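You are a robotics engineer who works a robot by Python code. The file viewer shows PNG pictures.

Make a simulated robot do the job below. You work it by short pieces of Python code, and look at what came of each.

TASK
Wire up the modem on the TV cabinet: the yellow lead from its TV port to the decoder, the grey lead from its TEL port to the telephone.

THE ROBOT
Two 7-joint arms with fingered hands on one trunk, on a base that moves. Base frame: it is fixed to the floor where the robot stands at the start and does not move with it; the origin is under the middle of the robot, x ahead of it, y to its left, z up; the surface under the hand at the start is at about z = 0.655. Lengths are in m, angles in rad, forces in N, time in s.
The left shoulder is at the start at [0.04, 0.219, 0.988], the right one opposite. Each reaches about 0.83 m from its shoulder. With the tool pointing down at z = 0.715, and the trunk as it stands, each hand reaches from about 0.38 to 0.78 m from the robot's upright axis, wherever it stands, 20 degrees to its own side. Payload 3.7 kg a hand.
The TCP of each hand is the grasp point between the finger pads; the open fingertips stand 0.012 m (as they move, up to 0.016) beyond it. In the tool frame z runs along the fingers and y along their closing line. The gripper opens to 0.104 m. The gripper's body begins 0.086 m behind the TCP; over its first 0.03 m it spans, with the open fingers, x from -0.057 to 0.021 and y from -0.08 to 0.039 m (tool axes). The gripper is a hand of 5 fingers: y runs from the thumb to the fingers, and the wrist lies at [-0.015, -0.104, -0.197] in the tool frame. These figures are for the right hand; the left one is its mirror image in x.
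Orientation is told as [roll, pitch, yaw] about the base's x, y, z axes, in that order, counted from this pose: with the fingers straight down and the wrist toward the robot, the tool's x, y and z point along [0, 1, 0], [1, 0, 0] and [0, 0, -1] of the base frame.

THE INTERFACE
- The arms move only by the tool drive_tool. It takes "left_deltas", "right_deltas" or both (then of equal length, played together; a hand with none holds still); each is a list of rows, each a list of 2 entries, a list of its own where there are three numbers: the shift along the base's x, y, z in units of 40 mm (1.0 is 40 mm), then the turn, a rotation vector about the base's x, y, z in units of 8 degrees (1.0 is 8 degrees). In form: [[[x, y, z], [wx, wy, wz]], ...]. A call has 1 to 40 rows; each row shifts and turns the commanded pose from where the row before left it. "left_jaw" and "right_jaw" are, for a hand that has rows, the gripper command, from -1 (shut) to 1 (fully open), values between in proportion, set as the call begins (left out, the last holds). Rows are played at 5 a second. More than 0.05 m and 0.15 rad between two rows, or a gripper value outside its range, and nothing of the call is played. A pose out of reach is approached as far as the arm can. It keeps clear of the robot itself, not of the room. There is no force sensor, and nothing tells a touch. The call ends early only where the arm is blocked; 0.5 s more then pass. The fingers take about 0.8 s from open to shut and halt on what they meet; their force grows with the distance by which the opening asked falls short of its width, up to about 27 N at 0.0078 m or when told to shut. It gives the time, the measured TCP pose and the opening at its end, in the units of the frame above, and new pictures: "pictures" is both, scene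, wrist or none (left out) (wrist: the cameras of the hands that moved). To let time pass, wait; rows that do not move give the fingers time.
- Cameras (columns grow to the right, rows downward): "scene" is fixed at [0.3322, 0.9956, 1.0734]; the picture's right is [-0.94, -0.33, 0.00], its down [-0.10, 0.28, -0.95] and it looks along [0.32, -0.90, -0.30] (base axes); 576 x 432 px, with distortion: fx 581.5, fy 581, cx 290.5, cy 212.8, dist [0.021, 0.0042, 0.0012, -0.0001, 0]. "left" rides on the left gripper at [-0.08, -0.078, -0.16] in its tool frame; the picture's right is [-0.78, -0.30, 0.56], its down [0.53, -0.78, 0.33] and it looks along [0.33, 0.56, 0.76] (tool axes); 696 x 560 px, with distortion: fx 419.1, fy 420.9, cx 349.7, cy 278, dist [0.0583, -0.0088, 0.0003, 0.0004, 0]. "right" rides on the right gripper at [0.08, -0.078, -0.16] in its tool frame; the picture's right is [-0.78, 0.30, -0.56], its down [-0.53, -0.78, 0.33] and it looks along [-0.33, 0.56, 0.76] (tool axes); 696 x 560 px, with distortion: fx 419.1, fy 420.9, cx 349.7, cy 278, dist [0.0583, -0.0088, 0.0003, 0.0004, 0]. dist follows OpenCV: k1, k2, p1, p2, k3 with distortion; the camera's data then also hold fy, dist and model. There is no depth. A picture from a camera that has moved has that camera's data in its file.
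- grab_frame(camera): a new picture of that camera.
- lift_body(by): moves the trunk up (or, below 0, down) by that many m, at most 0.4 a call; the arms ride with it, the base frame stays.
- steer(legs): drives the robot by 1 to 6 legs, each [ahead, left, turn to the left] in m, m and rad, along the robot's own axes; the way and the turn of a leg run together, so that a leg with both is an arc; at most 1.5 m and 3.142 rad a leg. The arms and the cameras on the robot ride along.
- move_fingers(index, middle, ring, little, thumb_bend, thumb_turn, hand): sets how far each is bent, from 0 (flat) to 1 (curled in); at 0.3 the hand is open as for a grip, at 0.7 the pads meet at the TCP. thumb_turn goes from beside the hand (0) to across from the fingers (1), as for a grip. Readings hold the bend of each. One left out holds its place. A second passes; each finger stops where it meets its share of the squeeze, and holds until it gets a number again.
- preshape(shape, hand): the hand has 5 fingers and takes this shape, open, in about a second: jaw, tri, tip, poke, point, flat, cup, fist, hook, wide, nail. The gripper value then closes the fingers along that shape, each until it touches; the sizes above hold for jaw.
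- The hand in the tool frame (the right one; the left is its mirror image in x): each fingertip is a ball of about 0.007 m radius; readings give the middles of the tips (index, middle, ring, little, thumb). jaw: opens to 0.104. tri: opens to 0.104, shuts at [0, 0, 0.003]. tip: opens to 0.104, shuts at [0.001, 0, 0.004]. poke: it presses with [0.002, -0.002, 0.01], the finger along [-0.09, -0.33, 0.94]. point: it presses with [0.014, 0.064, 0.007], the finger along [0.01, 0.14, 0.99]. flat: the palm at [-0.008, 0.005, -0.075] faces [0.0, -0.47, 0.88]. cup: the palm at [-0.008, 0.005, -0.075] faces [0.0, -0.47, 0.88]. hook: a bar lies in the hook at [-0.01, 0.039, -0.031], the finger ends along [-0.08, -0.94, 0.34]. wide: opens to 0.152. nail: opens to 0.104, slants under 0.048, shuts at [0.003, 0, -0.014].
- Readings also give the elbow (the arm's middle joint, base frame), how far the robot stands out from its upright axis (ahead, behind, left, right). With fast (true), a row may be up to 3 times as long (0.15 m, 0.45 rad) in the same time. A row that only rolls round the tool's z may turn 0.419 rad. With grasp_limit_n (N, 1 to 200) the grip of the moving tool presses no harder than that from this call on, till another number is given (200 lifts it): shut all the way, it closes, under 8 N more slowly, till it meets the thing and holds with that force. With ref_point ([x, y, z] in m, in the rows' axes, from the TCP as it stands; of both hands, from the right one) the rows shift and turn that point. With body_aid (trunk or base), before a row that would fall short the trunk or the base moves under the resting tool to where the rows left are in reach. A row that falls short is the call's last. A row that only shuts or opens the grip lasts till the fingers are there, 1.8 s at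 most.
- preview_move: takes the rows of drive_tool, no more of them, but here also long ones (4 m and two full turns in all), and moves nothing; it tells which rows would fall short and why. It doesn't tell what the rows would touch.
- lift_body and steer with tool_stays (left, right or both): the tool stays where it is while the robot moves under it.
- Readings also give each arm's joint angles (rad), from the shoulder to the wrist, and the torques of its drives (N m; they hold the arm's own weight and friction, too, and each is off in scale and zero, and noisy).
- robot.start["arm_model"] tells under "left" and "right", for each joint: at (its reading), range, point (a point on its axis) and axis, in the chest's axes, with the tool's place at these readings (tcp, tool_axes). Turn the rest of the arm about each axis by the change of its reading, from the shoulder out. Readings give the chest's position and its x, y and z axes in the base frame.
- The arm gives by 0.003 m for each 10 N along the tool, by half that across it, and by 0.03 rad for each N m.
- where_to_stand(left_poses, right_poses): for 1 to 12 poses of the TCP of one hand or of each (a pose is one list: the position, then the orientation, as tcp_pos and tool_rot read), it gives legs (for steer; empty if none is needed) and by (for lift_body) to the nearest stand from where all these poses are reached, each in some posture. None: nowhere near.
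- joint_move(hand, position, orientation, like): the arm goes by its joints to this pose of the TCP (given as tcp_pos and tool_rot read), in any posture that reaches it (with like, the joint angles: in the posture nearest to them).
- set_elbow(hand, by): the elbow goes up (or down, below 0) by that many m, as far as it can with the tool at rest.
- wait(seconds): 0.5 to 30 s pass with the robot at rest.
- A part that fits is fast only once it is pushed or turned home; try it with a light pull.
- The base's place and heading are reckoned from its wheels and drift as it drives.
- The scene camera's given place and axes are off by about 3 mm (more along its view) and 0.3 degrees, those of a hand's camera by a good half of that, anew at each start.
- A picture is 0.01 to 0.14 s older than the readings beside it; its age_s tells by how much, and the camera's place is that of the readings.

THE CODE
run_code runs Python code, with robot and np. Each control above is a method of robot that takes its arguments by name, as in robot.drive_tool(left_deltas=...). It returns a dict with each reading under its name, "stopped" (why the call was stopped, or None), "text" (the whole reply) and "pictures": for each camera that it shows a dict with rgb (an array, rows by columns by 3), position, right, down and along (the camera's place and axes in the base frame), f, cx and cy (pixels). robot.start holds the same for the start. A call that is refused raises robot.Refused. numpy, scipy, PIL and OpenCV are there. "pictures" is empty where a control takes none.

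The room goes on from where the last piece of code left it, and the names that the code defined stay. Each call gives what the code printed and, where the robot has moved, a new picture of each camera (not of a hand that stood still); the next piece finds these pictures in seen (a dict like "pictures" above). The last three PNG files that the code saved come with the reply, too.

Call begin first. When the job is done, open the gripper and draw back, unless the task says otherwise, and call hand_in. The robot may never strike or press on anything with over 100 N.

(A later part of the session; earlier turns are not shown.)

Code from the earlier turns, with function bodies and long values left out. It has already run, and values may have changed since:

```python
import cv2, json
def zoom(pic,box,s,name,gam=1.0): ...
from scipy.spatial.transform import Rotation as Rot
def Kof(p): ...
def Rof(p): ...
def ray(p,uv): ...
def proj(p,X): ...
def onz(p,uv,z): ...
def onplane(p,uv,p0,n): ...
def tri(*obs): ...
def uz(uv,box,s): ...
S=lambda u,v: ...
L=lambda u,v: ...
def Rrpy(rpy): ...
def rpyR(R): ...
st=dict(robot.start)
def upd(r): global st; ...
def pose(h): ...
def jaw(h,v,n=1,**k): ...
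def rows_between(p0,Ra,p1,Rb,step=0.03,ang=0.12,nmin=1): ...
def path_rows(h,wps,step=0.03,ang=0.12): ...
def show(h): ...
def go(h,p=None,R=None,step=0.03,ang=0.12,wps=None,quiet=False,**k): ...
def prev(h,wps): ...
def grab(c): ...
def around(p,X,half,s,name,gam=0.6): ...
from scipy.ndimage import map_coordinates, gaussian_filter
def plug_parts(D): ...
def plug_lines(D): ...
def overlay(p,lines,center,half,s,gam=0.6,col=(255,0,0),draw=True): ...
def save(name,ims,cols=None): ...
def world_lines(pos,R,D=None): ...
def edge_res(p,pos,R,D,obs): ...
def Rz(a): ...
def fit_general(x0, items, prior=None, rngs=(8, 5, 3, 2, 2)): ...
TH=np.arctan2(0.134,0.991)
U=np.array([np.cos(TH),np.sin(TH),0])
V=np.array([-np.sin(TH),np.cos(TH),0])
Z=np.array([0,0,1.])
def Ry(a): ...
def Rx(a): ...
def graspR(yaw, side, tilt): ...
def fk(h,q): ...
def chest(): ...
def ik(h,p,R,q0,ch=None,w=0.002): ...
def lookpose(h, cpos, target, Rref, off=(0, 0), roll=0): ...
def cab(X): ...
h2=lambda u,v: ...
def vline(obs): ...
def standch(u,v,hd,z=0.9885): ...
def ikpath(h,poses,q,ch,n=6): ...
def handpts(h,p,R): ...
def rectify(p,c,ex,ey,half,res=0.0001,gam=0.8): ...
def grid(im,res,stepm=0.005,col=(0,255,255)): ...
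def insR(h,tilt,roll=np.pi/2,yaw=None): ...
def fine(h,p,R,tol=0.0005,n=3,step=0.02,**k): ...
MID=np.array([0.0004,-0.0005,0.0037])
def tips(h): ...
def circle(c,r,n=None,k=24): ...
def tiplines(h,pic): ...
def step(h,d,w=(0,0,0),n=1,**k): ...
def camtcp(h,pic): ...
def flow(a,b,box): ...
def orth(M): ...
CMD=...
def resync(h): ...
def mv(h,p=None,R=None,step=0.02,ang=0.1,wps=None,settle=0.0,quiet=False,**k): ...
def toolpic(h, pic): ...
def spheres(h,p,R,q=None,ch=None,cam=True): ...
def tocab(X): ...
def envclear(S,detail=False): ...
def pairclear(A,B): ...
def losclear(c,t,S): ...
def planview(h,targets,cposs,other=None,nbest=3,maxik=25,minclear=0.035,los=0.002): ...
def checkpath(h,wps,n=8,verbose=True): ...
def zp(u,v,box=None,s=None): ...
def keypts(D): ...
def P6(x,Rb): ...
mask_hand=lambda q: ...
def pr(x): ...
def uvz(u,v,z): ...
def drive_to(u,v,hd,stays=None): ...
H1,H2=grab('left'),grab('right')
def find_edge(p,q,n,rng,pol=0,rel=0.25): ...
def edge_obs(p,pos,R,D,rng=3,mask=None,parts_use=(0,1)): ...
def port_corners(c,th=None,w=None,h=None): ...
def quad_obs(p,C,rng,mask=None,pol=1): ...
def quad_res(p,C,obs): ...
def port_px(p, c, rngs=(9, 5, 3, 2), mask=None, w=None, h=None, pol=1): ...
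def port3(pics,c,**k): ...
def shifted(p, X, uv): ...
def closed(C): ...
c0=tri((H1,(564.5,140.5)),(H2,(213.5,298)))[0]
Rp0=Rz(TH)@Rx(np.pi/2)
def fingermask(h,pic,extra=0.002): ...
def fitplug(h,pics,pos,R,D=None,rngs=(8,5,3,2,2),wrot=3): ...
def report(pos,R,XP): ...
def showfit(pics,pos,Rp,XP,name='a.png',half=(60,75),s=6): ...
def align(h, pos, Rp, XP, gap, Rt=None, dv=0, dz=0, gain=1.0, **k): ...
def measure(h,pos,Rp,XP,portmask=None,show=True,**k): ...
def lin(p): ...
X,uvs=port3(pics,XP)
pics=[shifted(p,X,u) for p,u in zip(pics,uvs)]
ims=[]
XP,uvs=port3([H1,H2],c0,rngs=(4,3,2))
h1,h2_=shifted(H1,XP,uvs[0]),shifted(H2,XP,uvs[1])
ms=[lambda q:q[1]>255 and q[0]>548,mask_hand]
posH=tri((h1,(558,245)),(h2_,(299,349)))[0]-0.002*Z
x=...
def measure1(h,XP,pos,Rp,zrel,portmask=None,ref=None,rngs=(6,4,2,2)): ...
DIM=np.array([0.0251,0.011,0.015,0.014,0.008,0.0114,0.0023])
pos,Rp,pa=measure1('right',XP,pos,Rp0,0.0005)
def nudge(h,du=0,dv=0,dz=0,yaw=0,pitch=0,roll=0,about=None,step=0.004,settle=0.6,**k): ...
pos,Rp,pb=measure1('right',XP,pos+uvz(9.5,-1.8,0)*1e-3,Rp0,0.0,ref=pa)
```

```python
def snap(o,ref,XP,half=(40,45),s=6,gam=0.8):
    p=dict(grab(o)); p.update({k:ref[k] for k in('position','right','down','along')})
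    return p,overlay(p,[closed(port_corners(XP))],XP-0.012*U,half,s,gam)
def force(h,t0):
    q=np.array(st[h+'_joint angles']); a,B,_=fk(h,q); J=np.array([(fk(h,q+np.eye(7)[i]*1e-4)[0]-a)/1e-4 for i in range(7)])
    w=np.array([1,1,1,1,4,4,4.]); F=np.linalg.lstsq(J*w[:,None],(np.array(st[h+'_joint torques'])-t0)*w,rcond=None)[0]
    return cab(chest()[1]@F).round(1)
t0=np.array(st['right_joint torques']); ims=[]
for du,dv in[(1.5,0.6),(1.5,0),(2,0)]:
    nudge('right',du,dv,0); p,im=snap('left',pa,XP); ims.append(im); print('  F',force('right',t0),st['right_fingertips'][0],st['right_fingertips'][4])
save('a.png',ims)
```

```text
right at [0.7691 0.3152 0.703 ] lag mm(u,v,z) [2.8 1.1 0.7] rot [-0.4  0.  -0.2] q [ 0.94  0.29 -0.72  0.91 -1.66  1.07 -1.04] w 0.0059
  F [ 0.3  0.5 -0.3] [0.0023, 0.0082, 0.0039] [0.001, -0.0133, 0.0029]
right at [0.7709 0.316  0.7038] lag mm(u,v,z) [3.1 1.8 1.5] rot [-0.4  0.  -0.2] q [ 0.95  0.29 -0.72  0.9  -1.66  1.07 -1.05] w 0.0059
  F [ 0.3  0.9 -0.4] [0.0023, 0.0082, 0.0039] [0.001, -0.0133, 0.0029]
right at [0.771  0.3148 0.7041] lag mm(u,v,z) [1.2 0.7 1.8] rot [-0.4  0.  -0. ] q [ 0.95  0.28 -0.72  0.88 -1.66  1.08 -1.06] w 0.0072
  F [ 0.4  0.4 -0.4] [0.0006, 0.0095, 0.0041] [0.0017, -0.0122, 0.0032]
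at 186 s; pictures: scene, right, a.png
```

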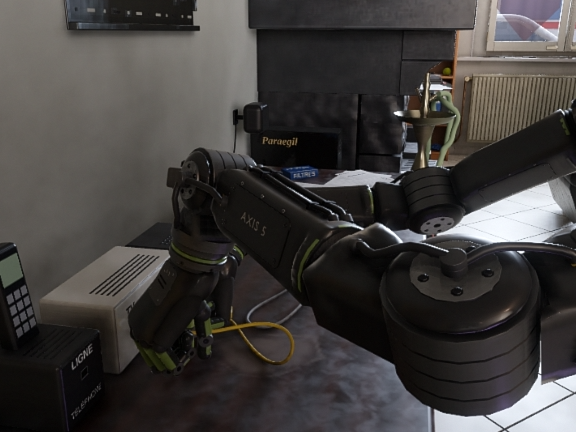

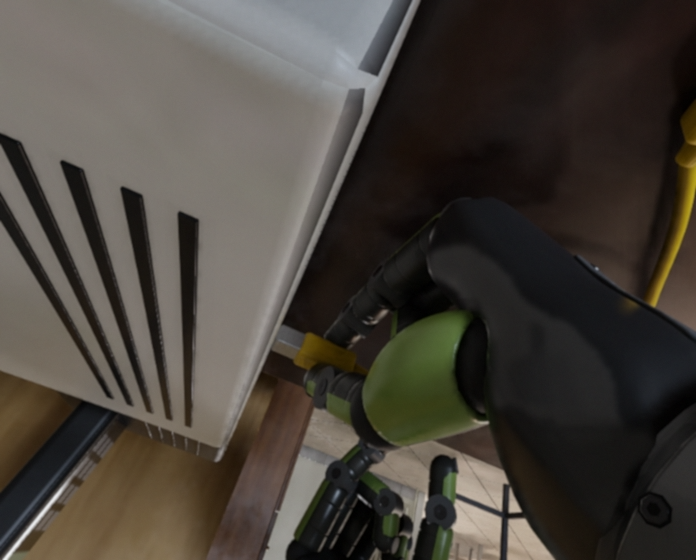

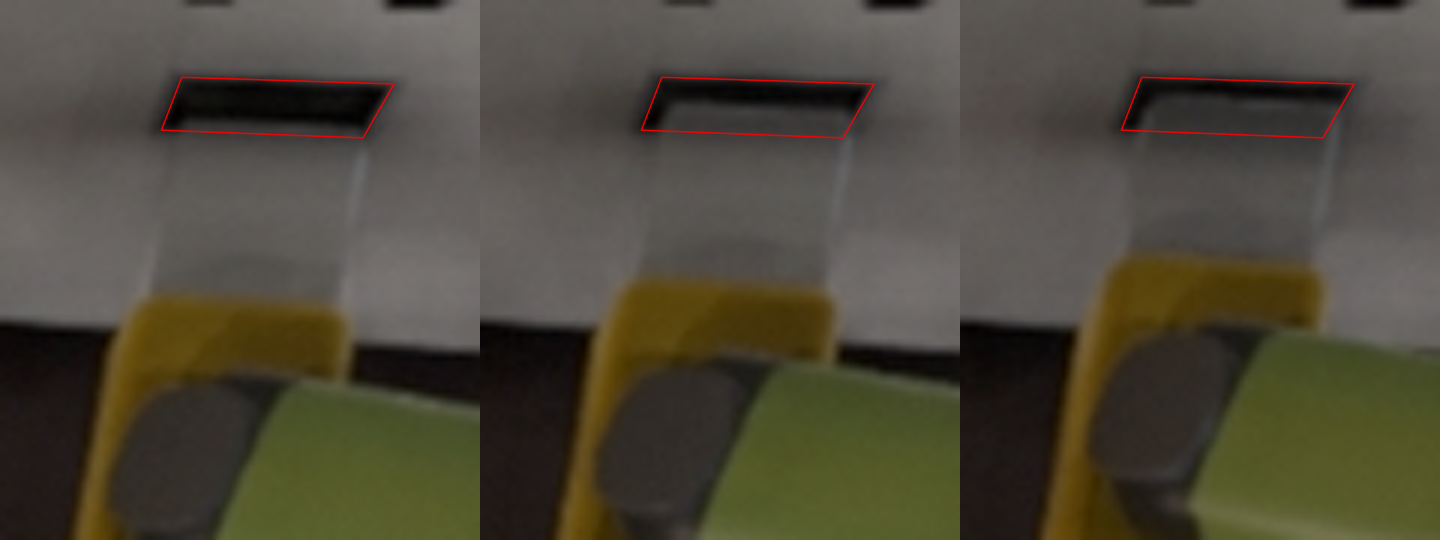

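```python
ims=[];ims2=[]
for du,dv,dz in[(2,0.2,-0.4),(2,0,0),(2,0,0)]:
    nudge('right',du,dv,dz); p,im=snap('left',pa,XP); ims.append(im); F=force('right',t0); print('  F',F,st['right_fingertips'][0],st['right_fingertips'][4])
    ims2.append(overlay(toolpic('right',grab('right')),[],MID+[0.012,0,0],(40,45),6))
    if abs(F).max()>8: break
save('a.png',ims+ims2,len(ims))
```

```text
right at [0.7729 0.3157 0.703 ] lag mm(u,v,z) [1.1 1.3 1.1] rot [-0.5  0.1 -0. ] q [ 0.96  0.28 -0.72  0.86 -1.66  1.08 -1.07] w 0.0073
  F [ 0.9  0.5 -0.5] [0.0013, 0.0084, 0.0041] [0.002, -0.0128, 0.0033]
right at [0.7752 0.316  0.7029] lag mm(u,v,z) [1.4 1.6 1. ] rot [-0.4  0.  -0. ] q [ 0.97  0.27 -0.72  0.85 -1.65  1.08 -1.08] w 0.0049
  F [ 2.1  0.8 -0.6] [0.0014, 0.0079, 0.004] [0.0015, -0.0126, 0.0025]
right at [0.7757 0.3169 0.7033] lag mm(u,v,z) [-0.1  2.6  1.4] rot [-0.4  0.   0.1] q [ 0.97  0.26 -0.72  0.83 -1.65  1.08 -1.09] w 0.0045
  F [ 3.6  1.1 -1. ] [0.0014, 0.0079, 0.004] [-0.0007, -0.0114, 0.0032]
at 190 s; pictures: scene, right, a.png
```

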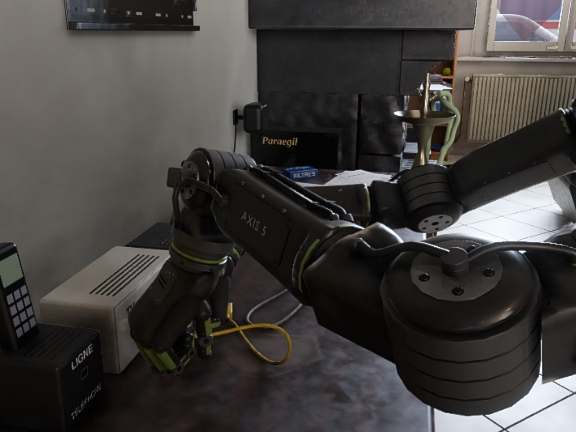

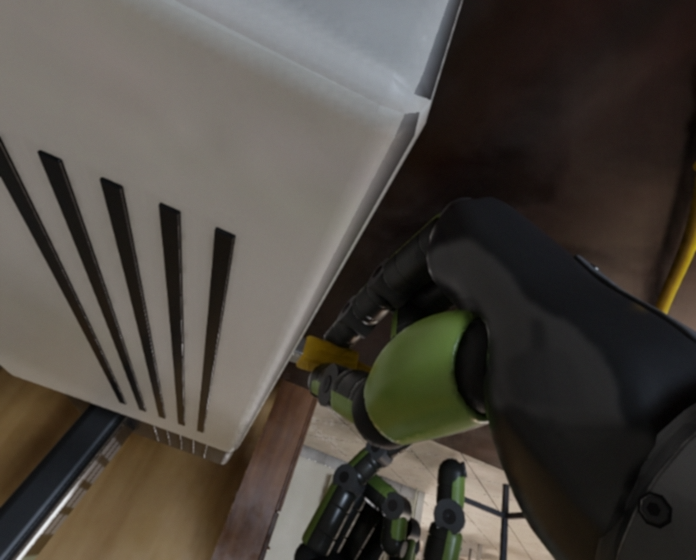

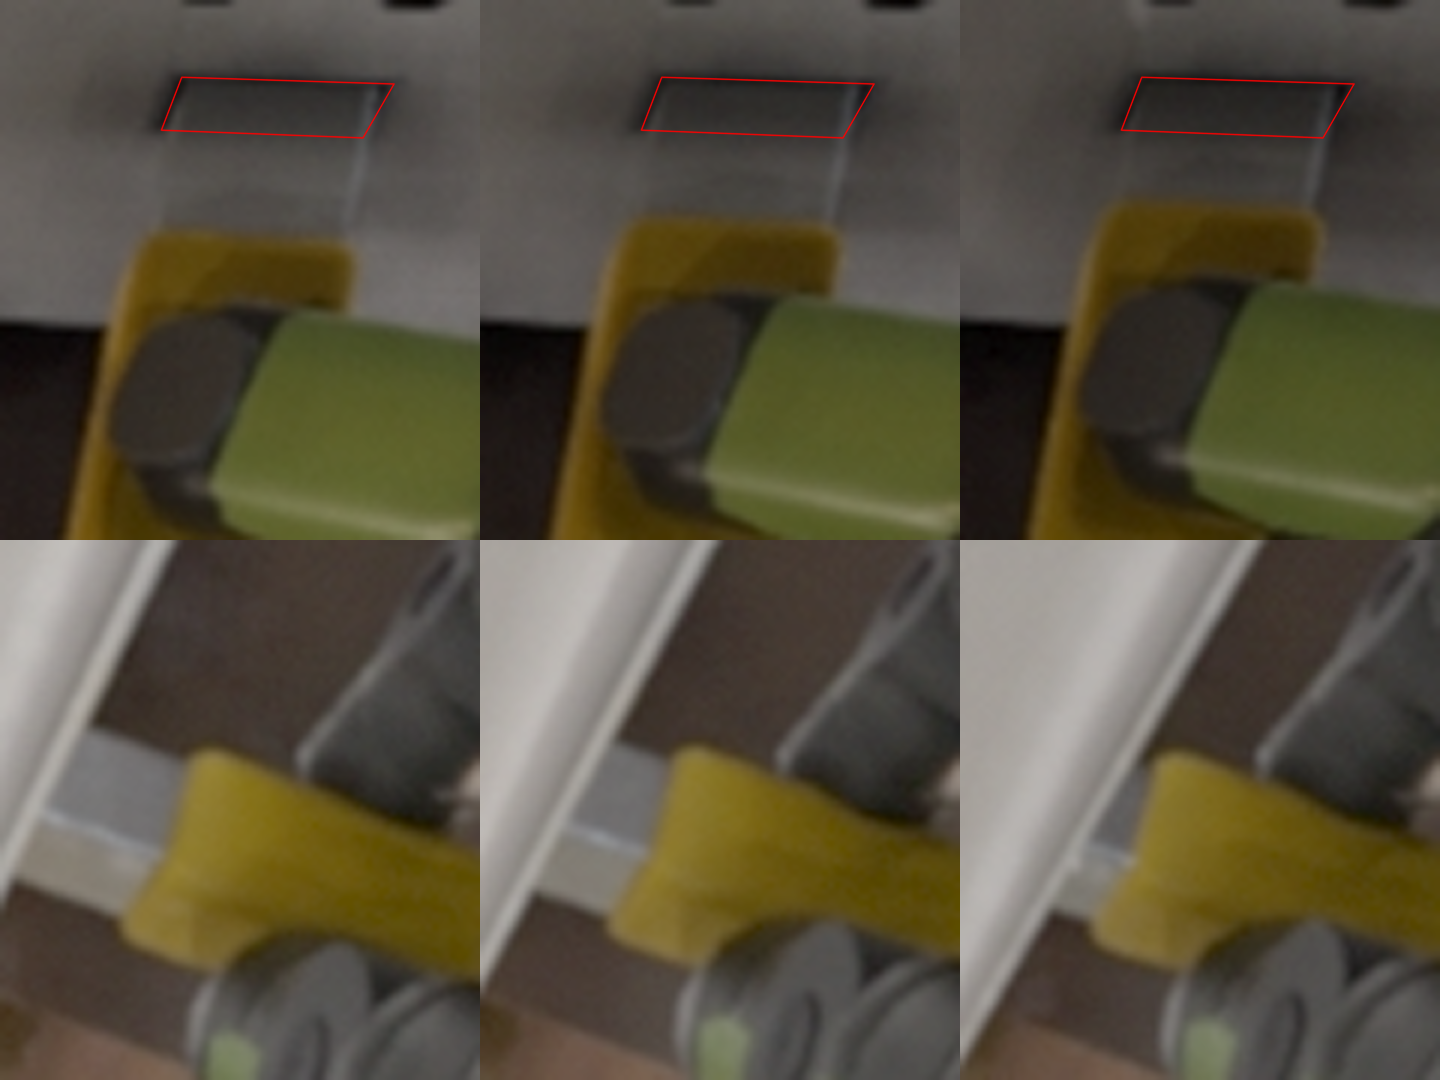

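```python
def bodygap(p,XP,col='y'):
    # walks along the top of the plug from the port outward to where the body begins
    us=np.arange(-0.002,0.022,0.0001); g=[]
    for dv in(-0.003,0,0.003):
        X=XP+0.0035*Z+dv*V-np.outer(us,U); uv=proj(p,X); im=lin(p)
        c=np.stack([map_coordinates(im[...,k],[uv[:,1],uv[:,0]],order=1) for k in range(3)],1)
        y=(c[:,0]-c[:,2])/(c.sum(1)+1e-3); g.append(us[np.argmax(y>0.2)])
    return np.round(np.array(g)*1000,1)
print(bodygap(pb,XP),bodygap(p,XP))
ims=[];ims2=[]
for du,dv,dz in[(2,-0.3,0),(2,0,0),(2,0,0)]:
    nudge('right',du,dv,dz); p,im=snap('left',pa,XP); ims.append(im); F=force('right',t0); print('  F',F,bodygap(p,XP),st['right_fingertips'][0],st['right_fingertips'][4])
    ims2.append(overlay(toolpic('right',grab('right')),[],MID+[0.005,0,0],(40,45),6))
    if abs(F).max()>12: break
save('a.png',ims+ims2,len(ims))
```

```text
[0.4 0.5 0.5] [8.2 8.1 8. ]
right at [0.7797 0.3159 0.7025] lag mm(u,v,z) [1.9 1.8 0.6] rot [-0.4 -0.  -0. ] q [ 0.98  0.26 -0.72  0.8  -1.64  1.08 -1.11] w 0.0045
  F [ 4.   1.2 -1. ] [6.1 6.1 6. ] [0.0014, 0.0079, 0.004] [-0.0007, -0.0114, 0.0032]
right at [0.7785 0.3158 0.7043] lag mm(u,v,z) [-1.2  1.8  2.4] rot [-0.4  0.   0.3] q [ 0.99  0.25 -0.72  0.79 -1.64  1.09 -1.11] w 0.0044
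  F [ 6.8  1.  -2.2] [5.5 5.5 5.5] [0.0014, 0.0079, 0.004] [-0.0007, -0.0114, 0.0032]
right at [0.7808 0.3161 0.7053] lag mm(u,v,z) [-1.   2.1  3.4] rot [-0.5  0.1  0.2] q [ 1.    0.25 -0.72  0.77 -1.64  1.09 -1.12] w 0.0044
  F [ 6.8  0.3 -2.2] [3.9 3.9 3.7] [0.0014, 0.0079, 0.004] [-0.0007, -0.0114, 0.0032]
at 193 s; pictures: scene, right, a.png
```

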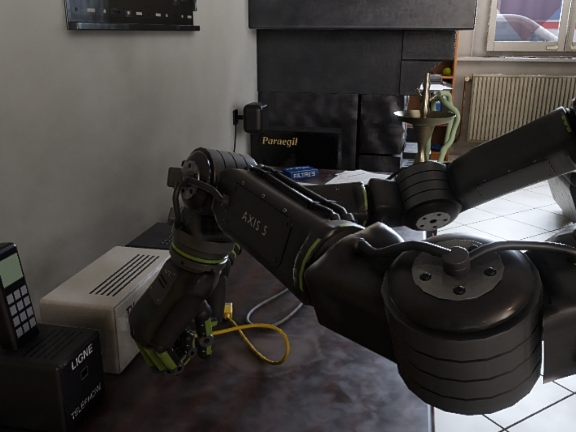

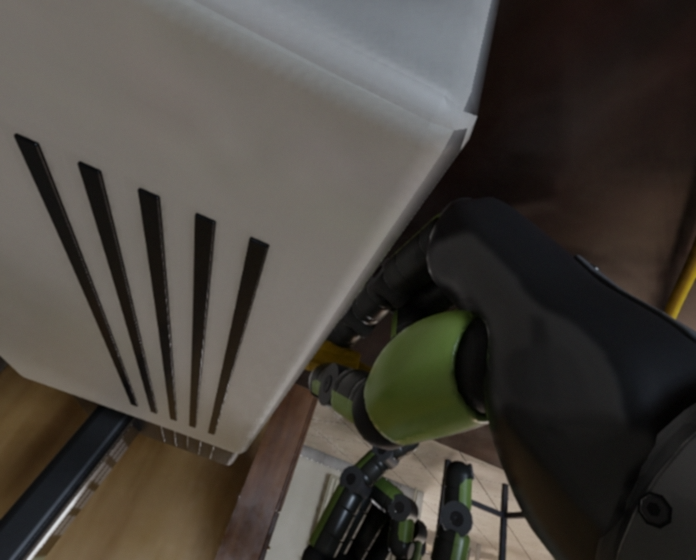

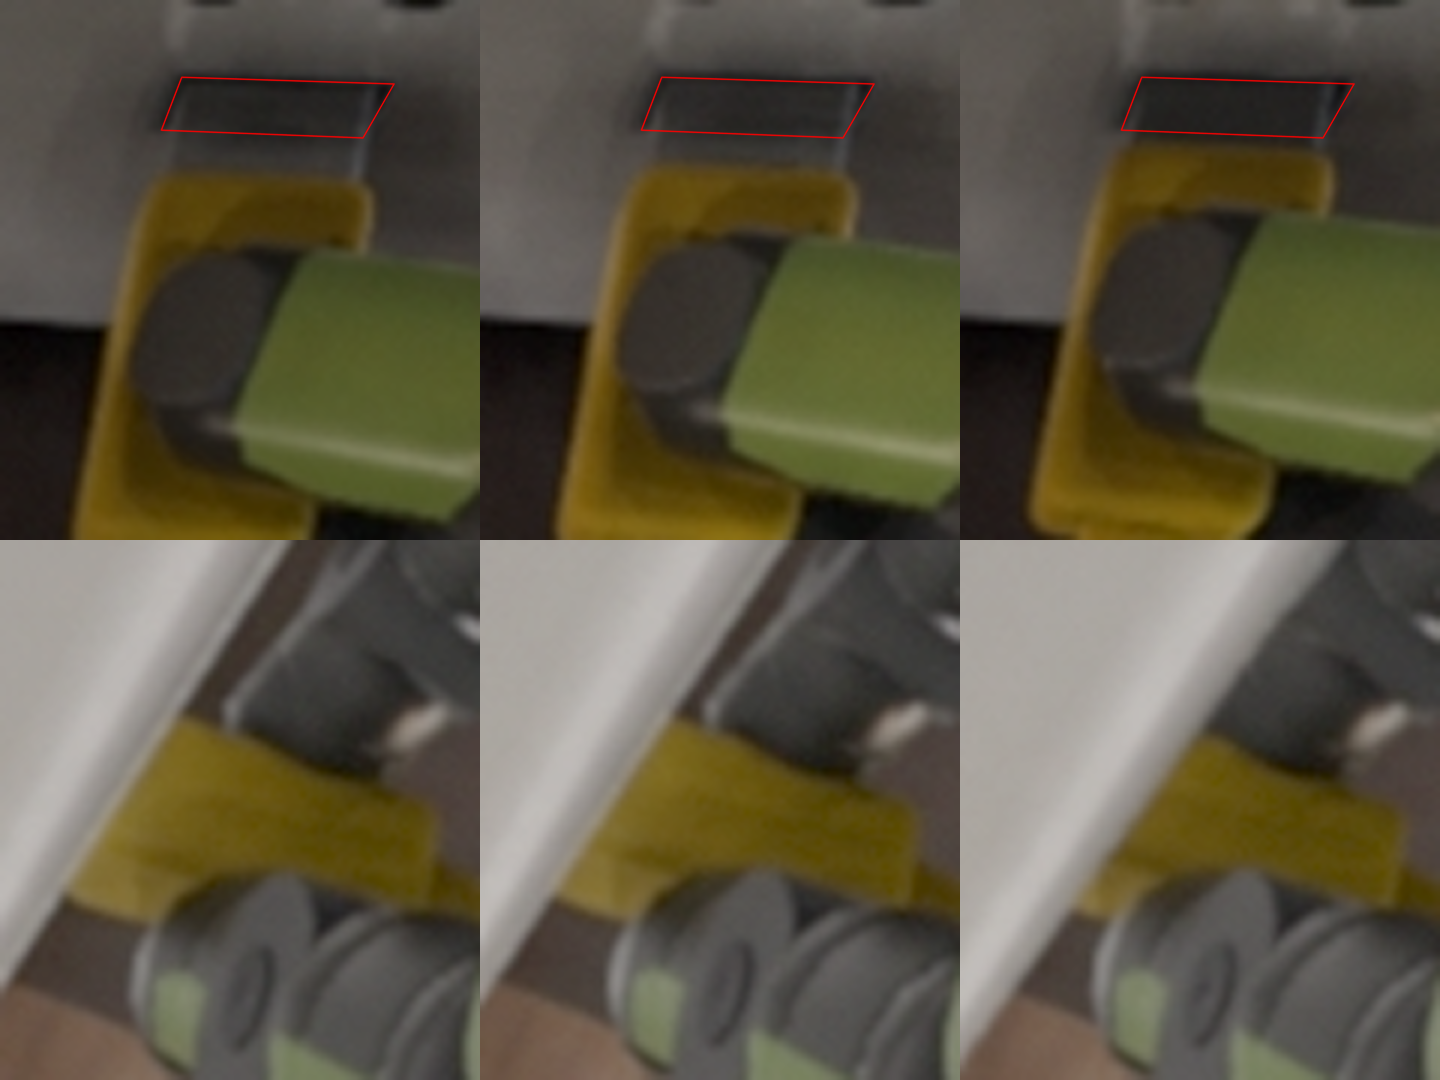

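```python
ims=[]
for du,dv,dz in[(1.5,0,0.7),(1.5,0,0.3),(1.5,0,0),(1.5,0,0)]:
    nudge('right',du,dv,dz); p,im=snap('left',pa,XP); ims.append(im); F=force('right',t0); print('  F',F,bodygap(p,XP),st['right_fingertips'][0],st['right_fingertips'][4])
    if abs(F).max()>13: break
save('a.png',ims,2)
```

```text
right at [0.7811 0.3162 0.7056] lag mm(u,v,z) [-2.2  2.1  3. ] rot [-0.5  0.1  0.2] q [ 1.    0.24 -0.72  0.76 -1.64  1.09 -1.13] w 0.0044
  F [10.2  1.5 -3. ] [3.5 3.6 3.4] [0.0014, 0.0079, 0.004] [-0.0007, -0.0114, 0.0032]
right at [0.7822 0.3149 0.7045] lag mm(u,v,z) [-2.6  0.9  1.6] rot [-0.4  0.1  0.5] q [ 1.    0.24 -0.72  0.74 -1.63  1.09 -1.14] w 0.0044
  F [12.1  1.2 -2.6] [3.3 3.3 3.1] [0.0014, 0.0079, 0.004] [-0.0007, -0.0114, 0.0032]
right at [0.7851 0.3152 0.7051] lag mm(u,v,z) [-1.2  1.2  2.2] rot [-0.4  0.3  0.5] q [ 1.01  0.23 -0.71  0.72 -1.63  1.1  -1.15] w 0.0043
  F [11.9  1.9 -2.6] [3.2 3.3 3.1] [0.001, 0.01, 0.0039] [-0.0032, -0.011, 0.0024]
right at [0.7852 0.3139 0.7053] lag mm(u,v,z) [-2.5 -0.1  2.4] rot [-0.2  0.3  0.4] q [ 1.02  0.23 -0.71  0.71 -1.62  1.1  -1.16] w 0.0044
  F [11.6  1.7 -2.5] [3.3 3.2 3.1] [0.001, 0.01, 0.0039] [-0.0039, -0.0108, 0.0022]
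at 198 s; pictures: scene, right, a.png
```

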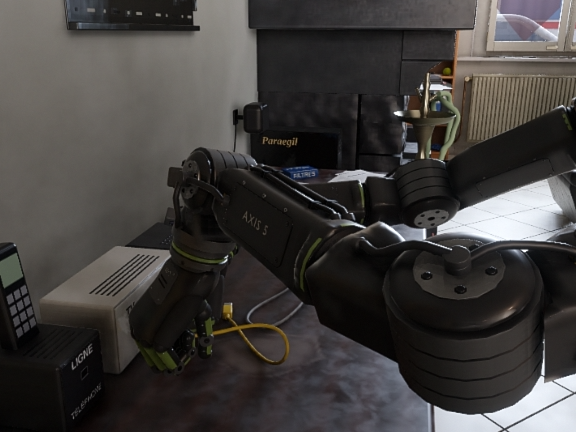

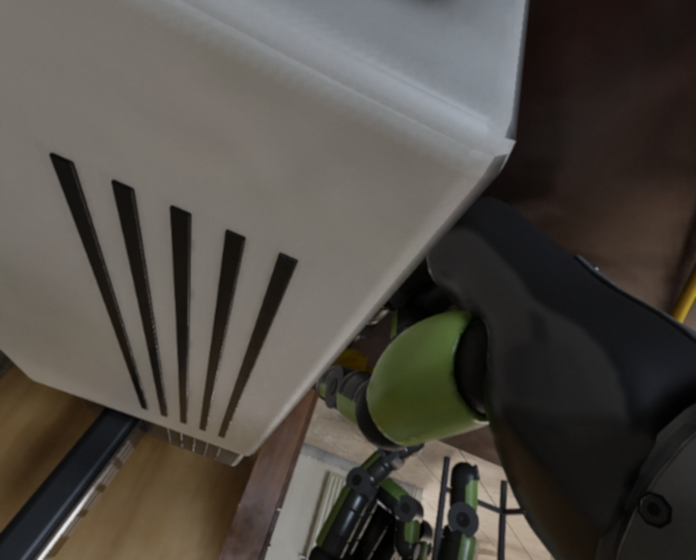

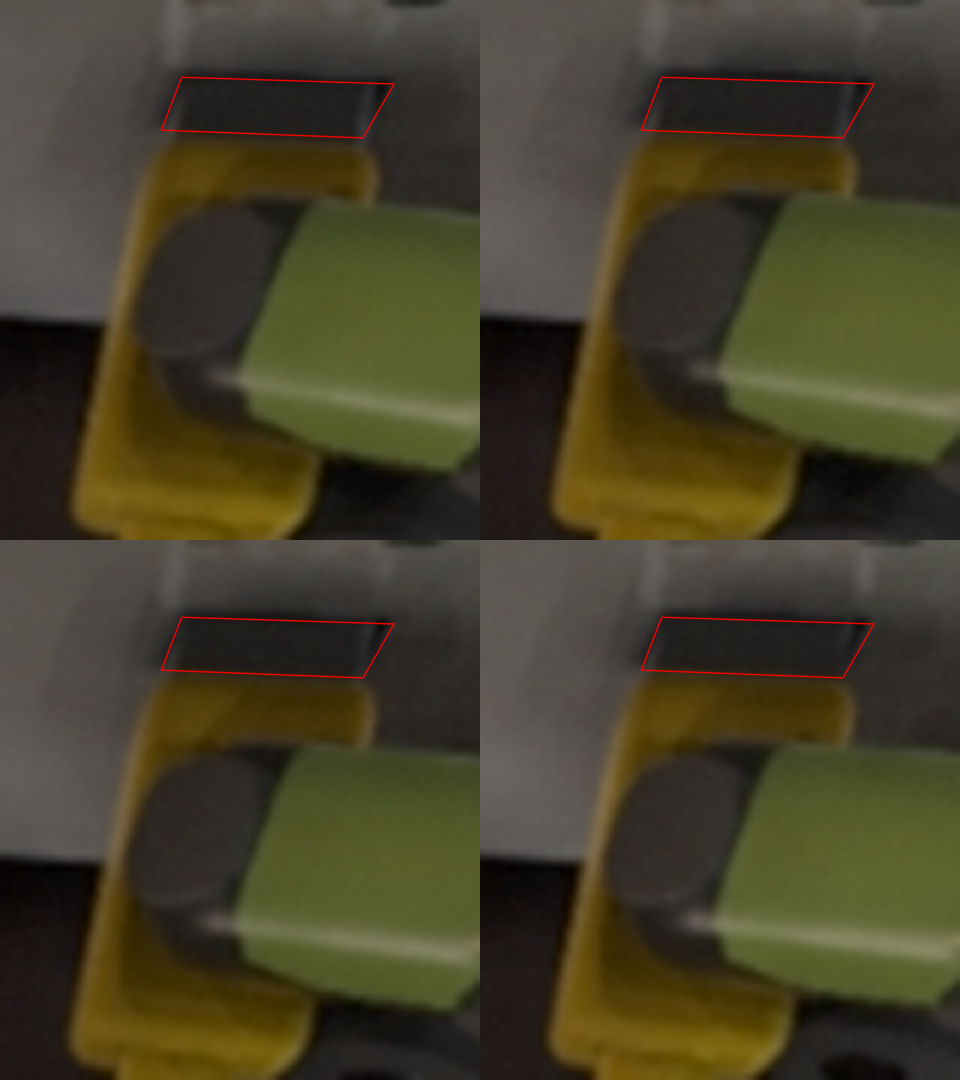

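```python
def snap2(o,ref,XP,box,half=(40,45),s=6,gam=0.8):
    # registers the new picture on the device's lettering
    p=dict(grab(o)); p.update({k:ref[k] for k in('position','right','down','along')})
    try: d=flow(ref,p,box)
    except Exception as e: d=np.zeros(2); print('no flow')
    p=shifted(p,XP,proj(ref,XP)[0]+d)
    return p,overlay(p,[closed(port_corners(XP))],XP-0.012*U,half,s,gam),d
lb=(535,100,620,130)
p,im,d=snap2('left',pa,XP,lb); print(d,bodygap(p,XP))
ims=[]
for du in[-3,-3,-2,-2,-2,-2]:
    nudge('right',du,0,0); p,im,d=snap2('left',pa,XP,lb); ims.append(im); F=force('right',t0); g=bodygap(p,XP); print('  F',F,g,d.round(1),st['right_fingertips'][0],st['right_fingertips'][4])
    if F[0]<-6 or g.mean()>6: break
save('a.png',ims,3)
```

```text
[-0.5099 -1.0907] [3.7 3.6 3.5]
right at [0.7852 0.3157 0.7054] lag mm(u,v,z) [0.4 1.7 2.5] rot [-0.3  0.1  0.1] q [ 1.01  0.24 -0.72  0.74 -1.63  1.09 -1.14] w 0.0044
  F [ 6.8  1.4 -1.6] [3.6 3.6 3.5] [-0.5 -0.3] [0.001, 0.01, 0.0039] [-0.0026, -0.0109, 0.0021]
right at [0.7838 0.3156 0.7047] lag mm(u,v,z) [2.  1.6 1.8] rot [-0.3  0.2 -0.2] q [ 1.    0.25 -0.72  0.77 -1.63  1.08 -1.12] w 0.0044
  F [ 3.1  0.6 -1.4] [3.8 3.7 3.5] [ 0.  -0.1] [0.001, 0.01, 0.0039] [-0.0016, -0.0115, 0.0034]
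right at [0.7823 0.316  0.7052] lag mm(u,v,z) [2.5 2.  2.3] rot [-0.3  0.1 -0.3] q [ 0.99  0.25 -0.72  0.78 -1.64  1.08 -1.11] w 0.0043
  F [ 0.2  0.2 -1.9] [3.6 3.6 3.6] [0.2 0.2] [0.001, 0.01, 0.0039] [-0.0016, -0.0115, 0.0034]
right at [0.7815 0.3154 0.7051] lag mm(u,v,z) [3.7 1.4 2.2] rot [-0.3  0.  -0.2] q [ 0.99  0.26 -0.72  0.8  -1.64  1.08 -1.1 ] w 0.0043
  F [-2.5 -0.3 -1.1] [3.7 3.7 3.6] [0.1 0.4] [0.0022, 0.0089, 0.0041] [-0.0008, -0.0109, 0.0027]
right at [0.7812 0.3155 0.7048] lag mm(u,v,z) [5.4 1.4 1.9] rot [-0.3  0.  -0.4] q [ 0.98  0.26 -0.72  0.82 -1.64  1.07 -1.09] w 0.0044
  F [-4.8  0.2 -0.4] [4.1 4.  3.9] [0.1 0.7] [0.0012, 0.0088, 0.0032] [-0.0008, -0.0109, 0.0027]
right at [0.7768 0.3162 0.7046] lag mm(u,v,z) [3.  2.1 1.7] rot [-0.2 -0.1 -0.2] q [ 0.97  0.27 -0.72  0.84 -1.64  1.08 -1.08] w 0.0032
  F [ 0.5  1.1 -0.5] [0.1 0.1 0.2] [ 0.1 -0.2] [0.0057, -0.0158, -0.0074] [-0.0068, 0.009, -0.0061]
at 205 s; pictures: scene, right, a.png
```

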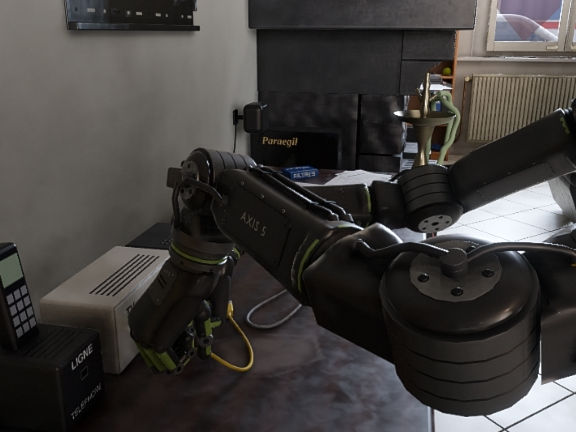

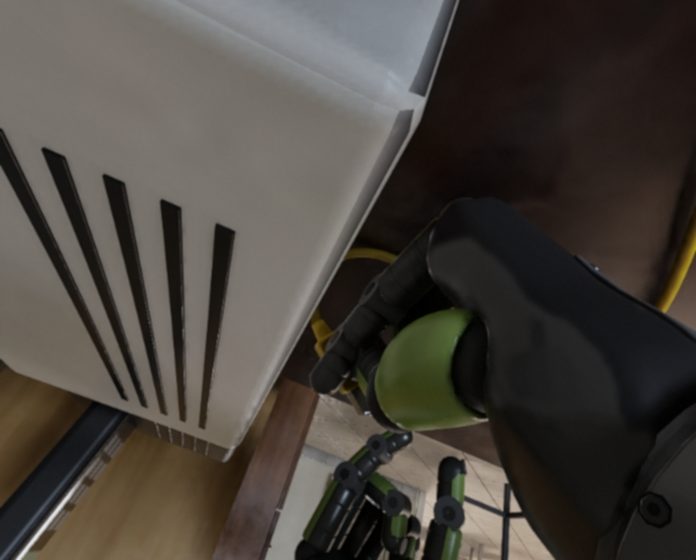

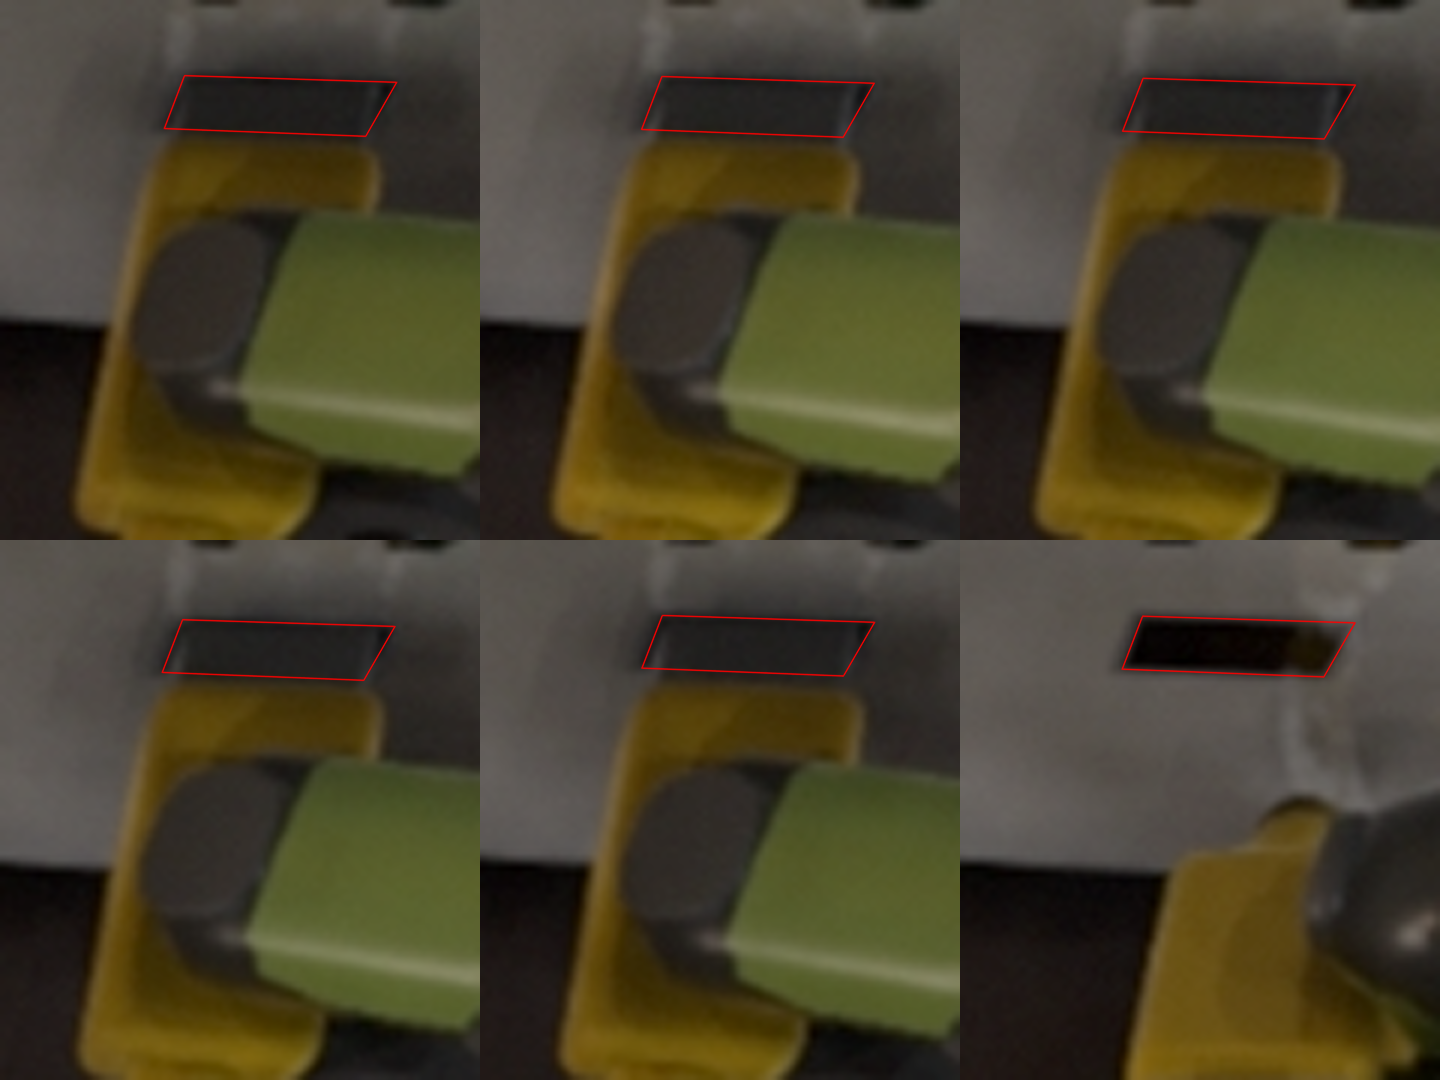

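```python
I1,I2=grab('left'),grab('right')
zoom(I1,(440,90,696,400),4,'a.png',0.6); zoom(I2,(270,220,470,470),5,'b.png',0.6); print(st['right_bend'],st['right_fingertips'])
```

```text
[0.78, 1.0, 1.0, 1.0, 0.75, 1.0] [[0.0057, -0.0158, -0.0074], [-0.0081, -0.0017, -0.0603], [-0.0251, -0.0037, -0.0657], [-0.0369, -0.0054, -0.0708], [-0.0068, 0.009, -0.0061]]
at 205 s; pictures: a.png, b.png
```

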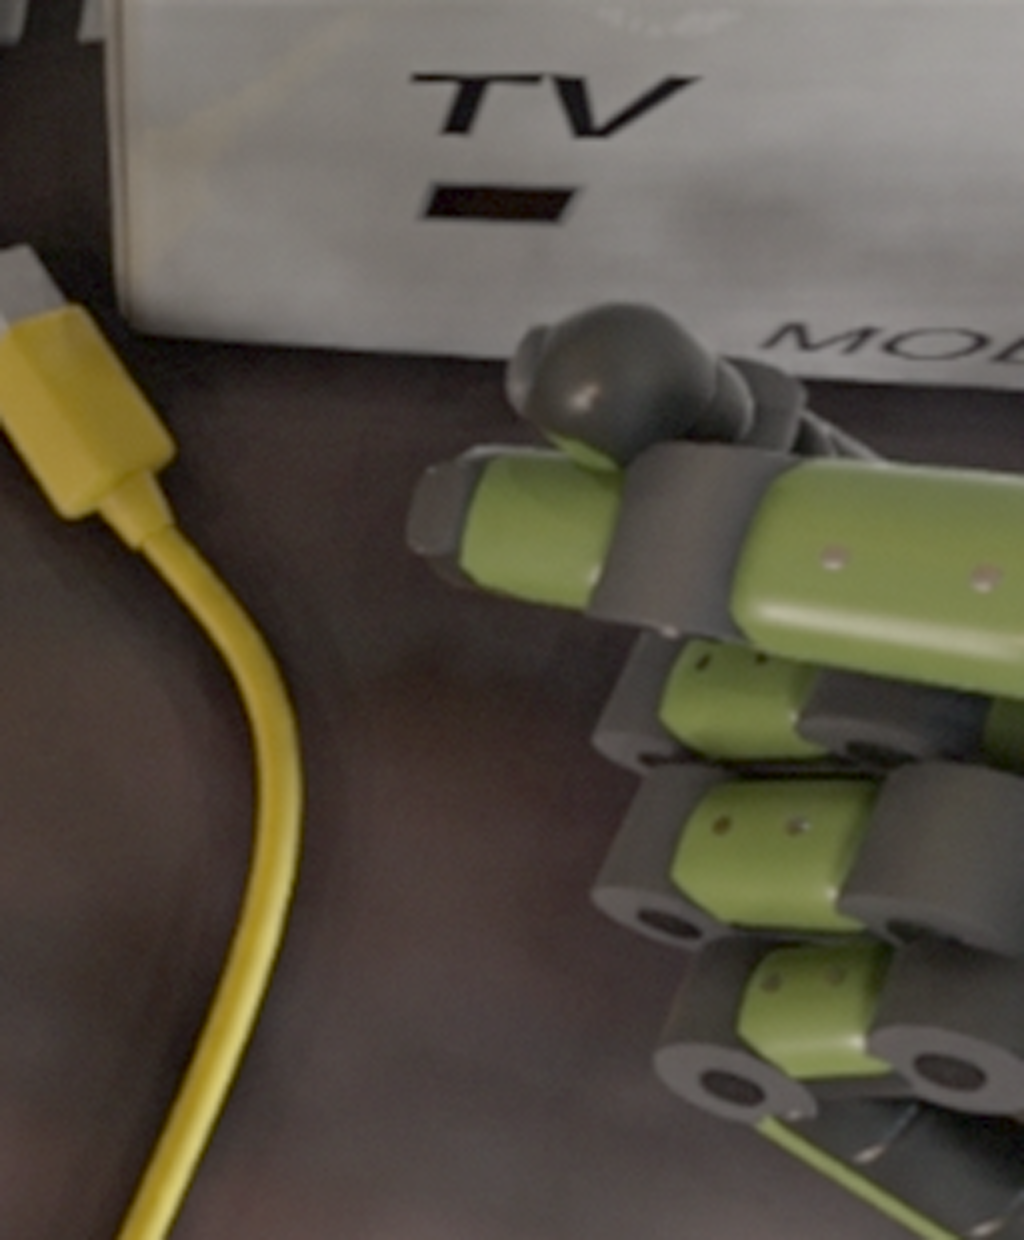

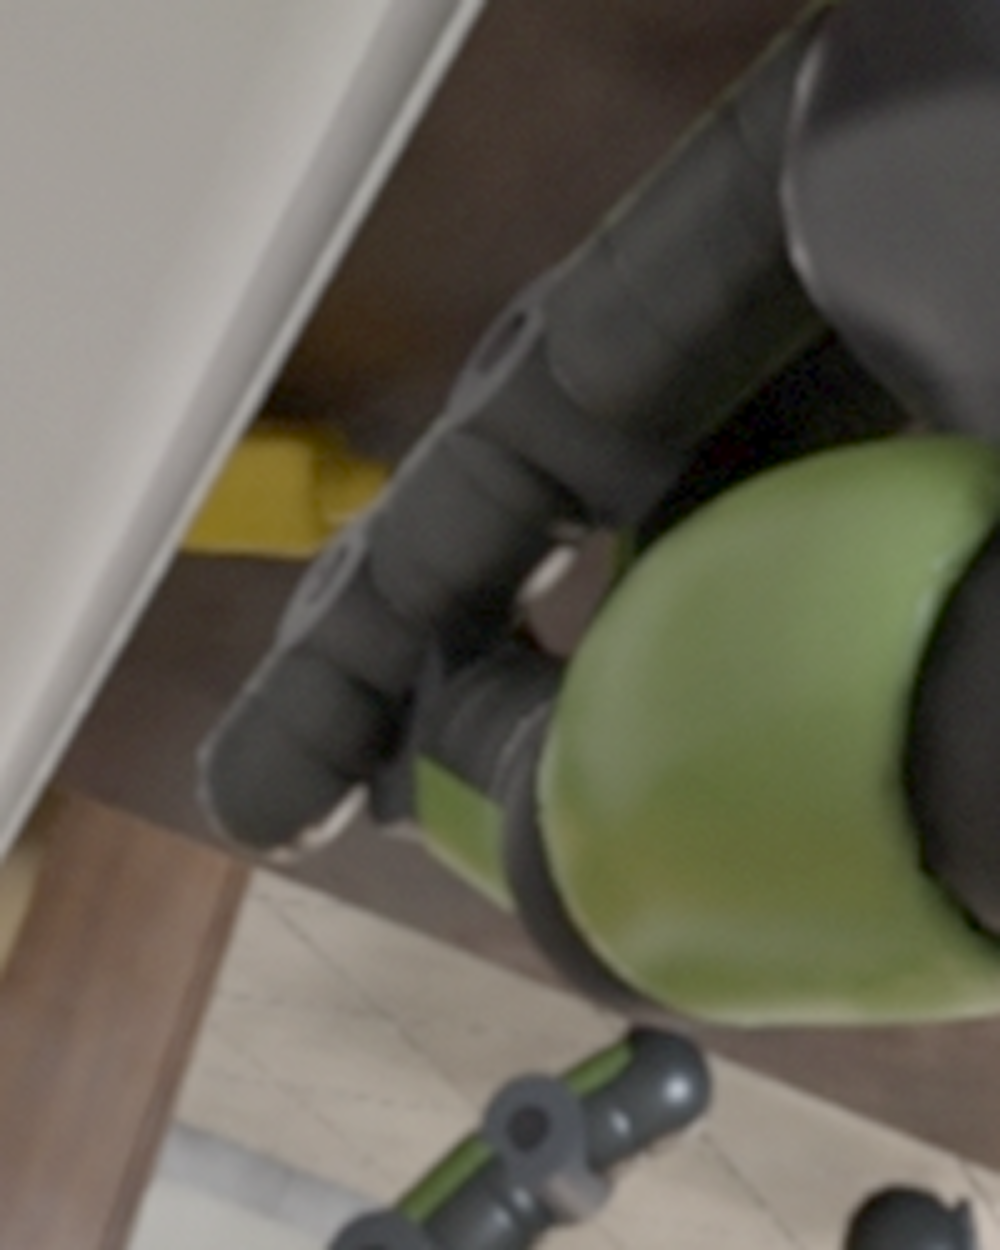

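```python
mv('right',wps=[(CMD['right'][0]+uvz(-0.02,0,0.015),None),(CMD['right'][0]+uvz(-0.04,-0.08,0.10),None)],step=0.012)
r=jaw('right',-0.5,n=2); print(r['right_fingertips'],r['right_bend'])
J0=grab('left')
mv('left',CMD['left'][0]+uvz(-0.07,0.0,0.07),None,settle=0.5)
J1,J2=grab('left'),grab('right'); save('a.png',J0['rgb'])
```

```text
right at [0.7381 0.2375 0.8034] lag mm(u,v,z) [4.3 3.5 0.5] rot [-0.1 -0.1 -0.2] q [ 0.94  0.56 -0.64  1.29 -1.6   1.25 -0.83] w 0.0001
[[-0.0003, 0.0196, 0.0042], [-0.0082, -0.003, -0.0468], [-0.0246, -0.0078, -0.0558], [-0.0358, -0.0084, -0.0617], [0.0002, -0.0203, 0.0031]] [0.6, 0.93, 0.95, 0.96, 0.61, 1.0]
left at [0.6244 0.3914 0.7823] lag mm(u,v,z) [-1.9  3.2 -0.1] rot [ 0.2  0.1 -0.2] q [ 1.31  0.35 -1.14  1.56  1.   -1.78  1.68] w 0.0201
at 212 s; pictures: scene, right, left, a.png
```

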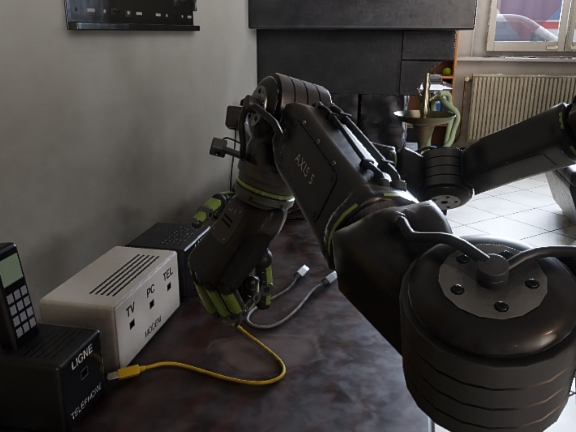

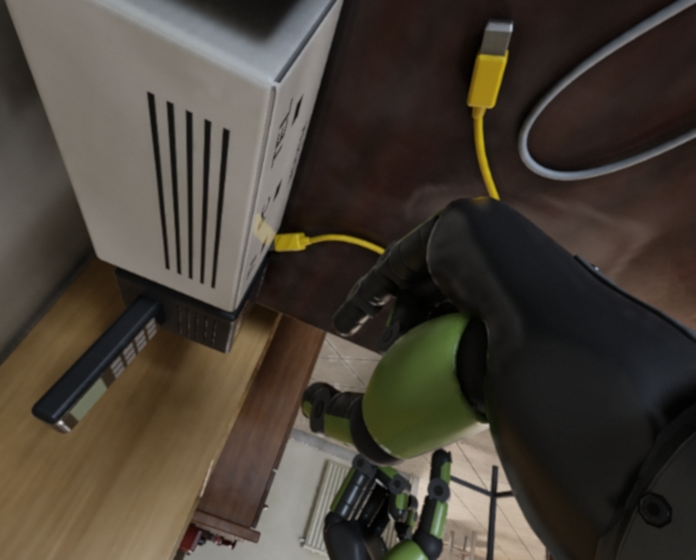

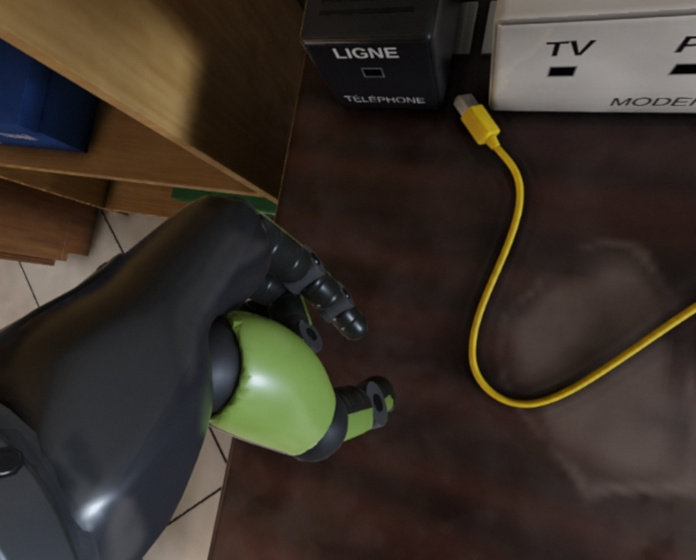

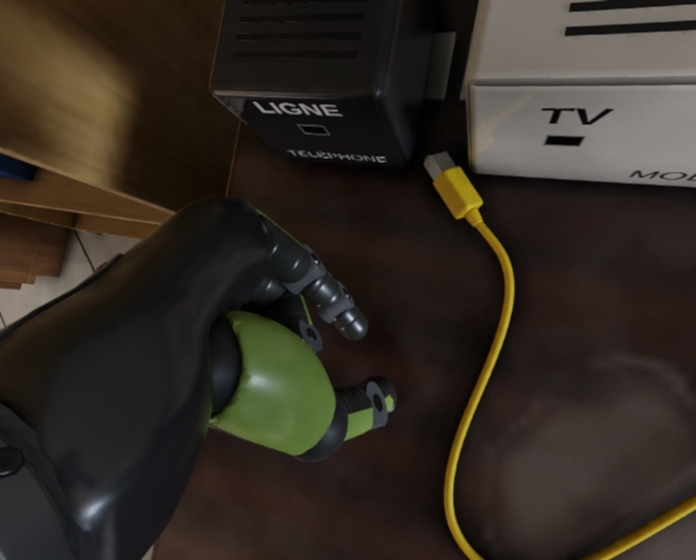

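```python
ZT=0.6555
def fit_table(pics,pos,yaw,flat,masks=None,rngs=(8,5,3,2),freez=False):
    Rb=Rx(np.pi/2) if flat else np.eye(3); z=ZT+(DIM[1] if flat else DIM[2])/2; masks=masks or [None]*len(pics)
    f=lambda x:(np.array([x[0],x[1],z+x[3]]),Rz(x[2])@Rb)
    x=fit_general([pos[0],pos[1],yaw,0],lambda x:[(p,*f(x),DIM,m) for p,m in zip(pics,masks)],prior=lambda x:x[3:]*(100 if freez else 5000),rngs=rngs)
    pos,R=f(x); print('flat' if flat else 'side',cab(pos),'heading',round(np.degrees(x[2]-TH),1)); return pos,R
def guess(p,front,rear):
    a=onz(p,front,ZT+0.01);b=onz(p,rear,ZT+0.01); return a,np.arctan2(*(a-b)[[1,0]])
ims=[]
for p,fr,re in[(J2,(492,56),(481,106)),(J0,(446,172),(467,211))]:
    a,yw=guess(p,fr,re)
    for flat in(True,False):
        pos,R=fit_table([p],a,yw,flat); ims.append(overlay(p,world_lines(pos,R),pos-0.005*R[:,0],(45,55),6))
save('a.png',ims,2)
```

```text
n [117] med 0.5595654775596905
flat [0.7259 0.1595 0.661 ] heading -70.4
n [58] med 0.4683862518943398
side [0.7247 0.1597 0.663 ] heading -74.0
n [76] med 0.7677740748715944
flat [0.7994 0.3714 0.6611] heading 39.3
n [56] med 0.18643196160475117
side [0.7977 0.3678 0.663 ] heading 39.4
at 212 s; pictures: a.png
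```

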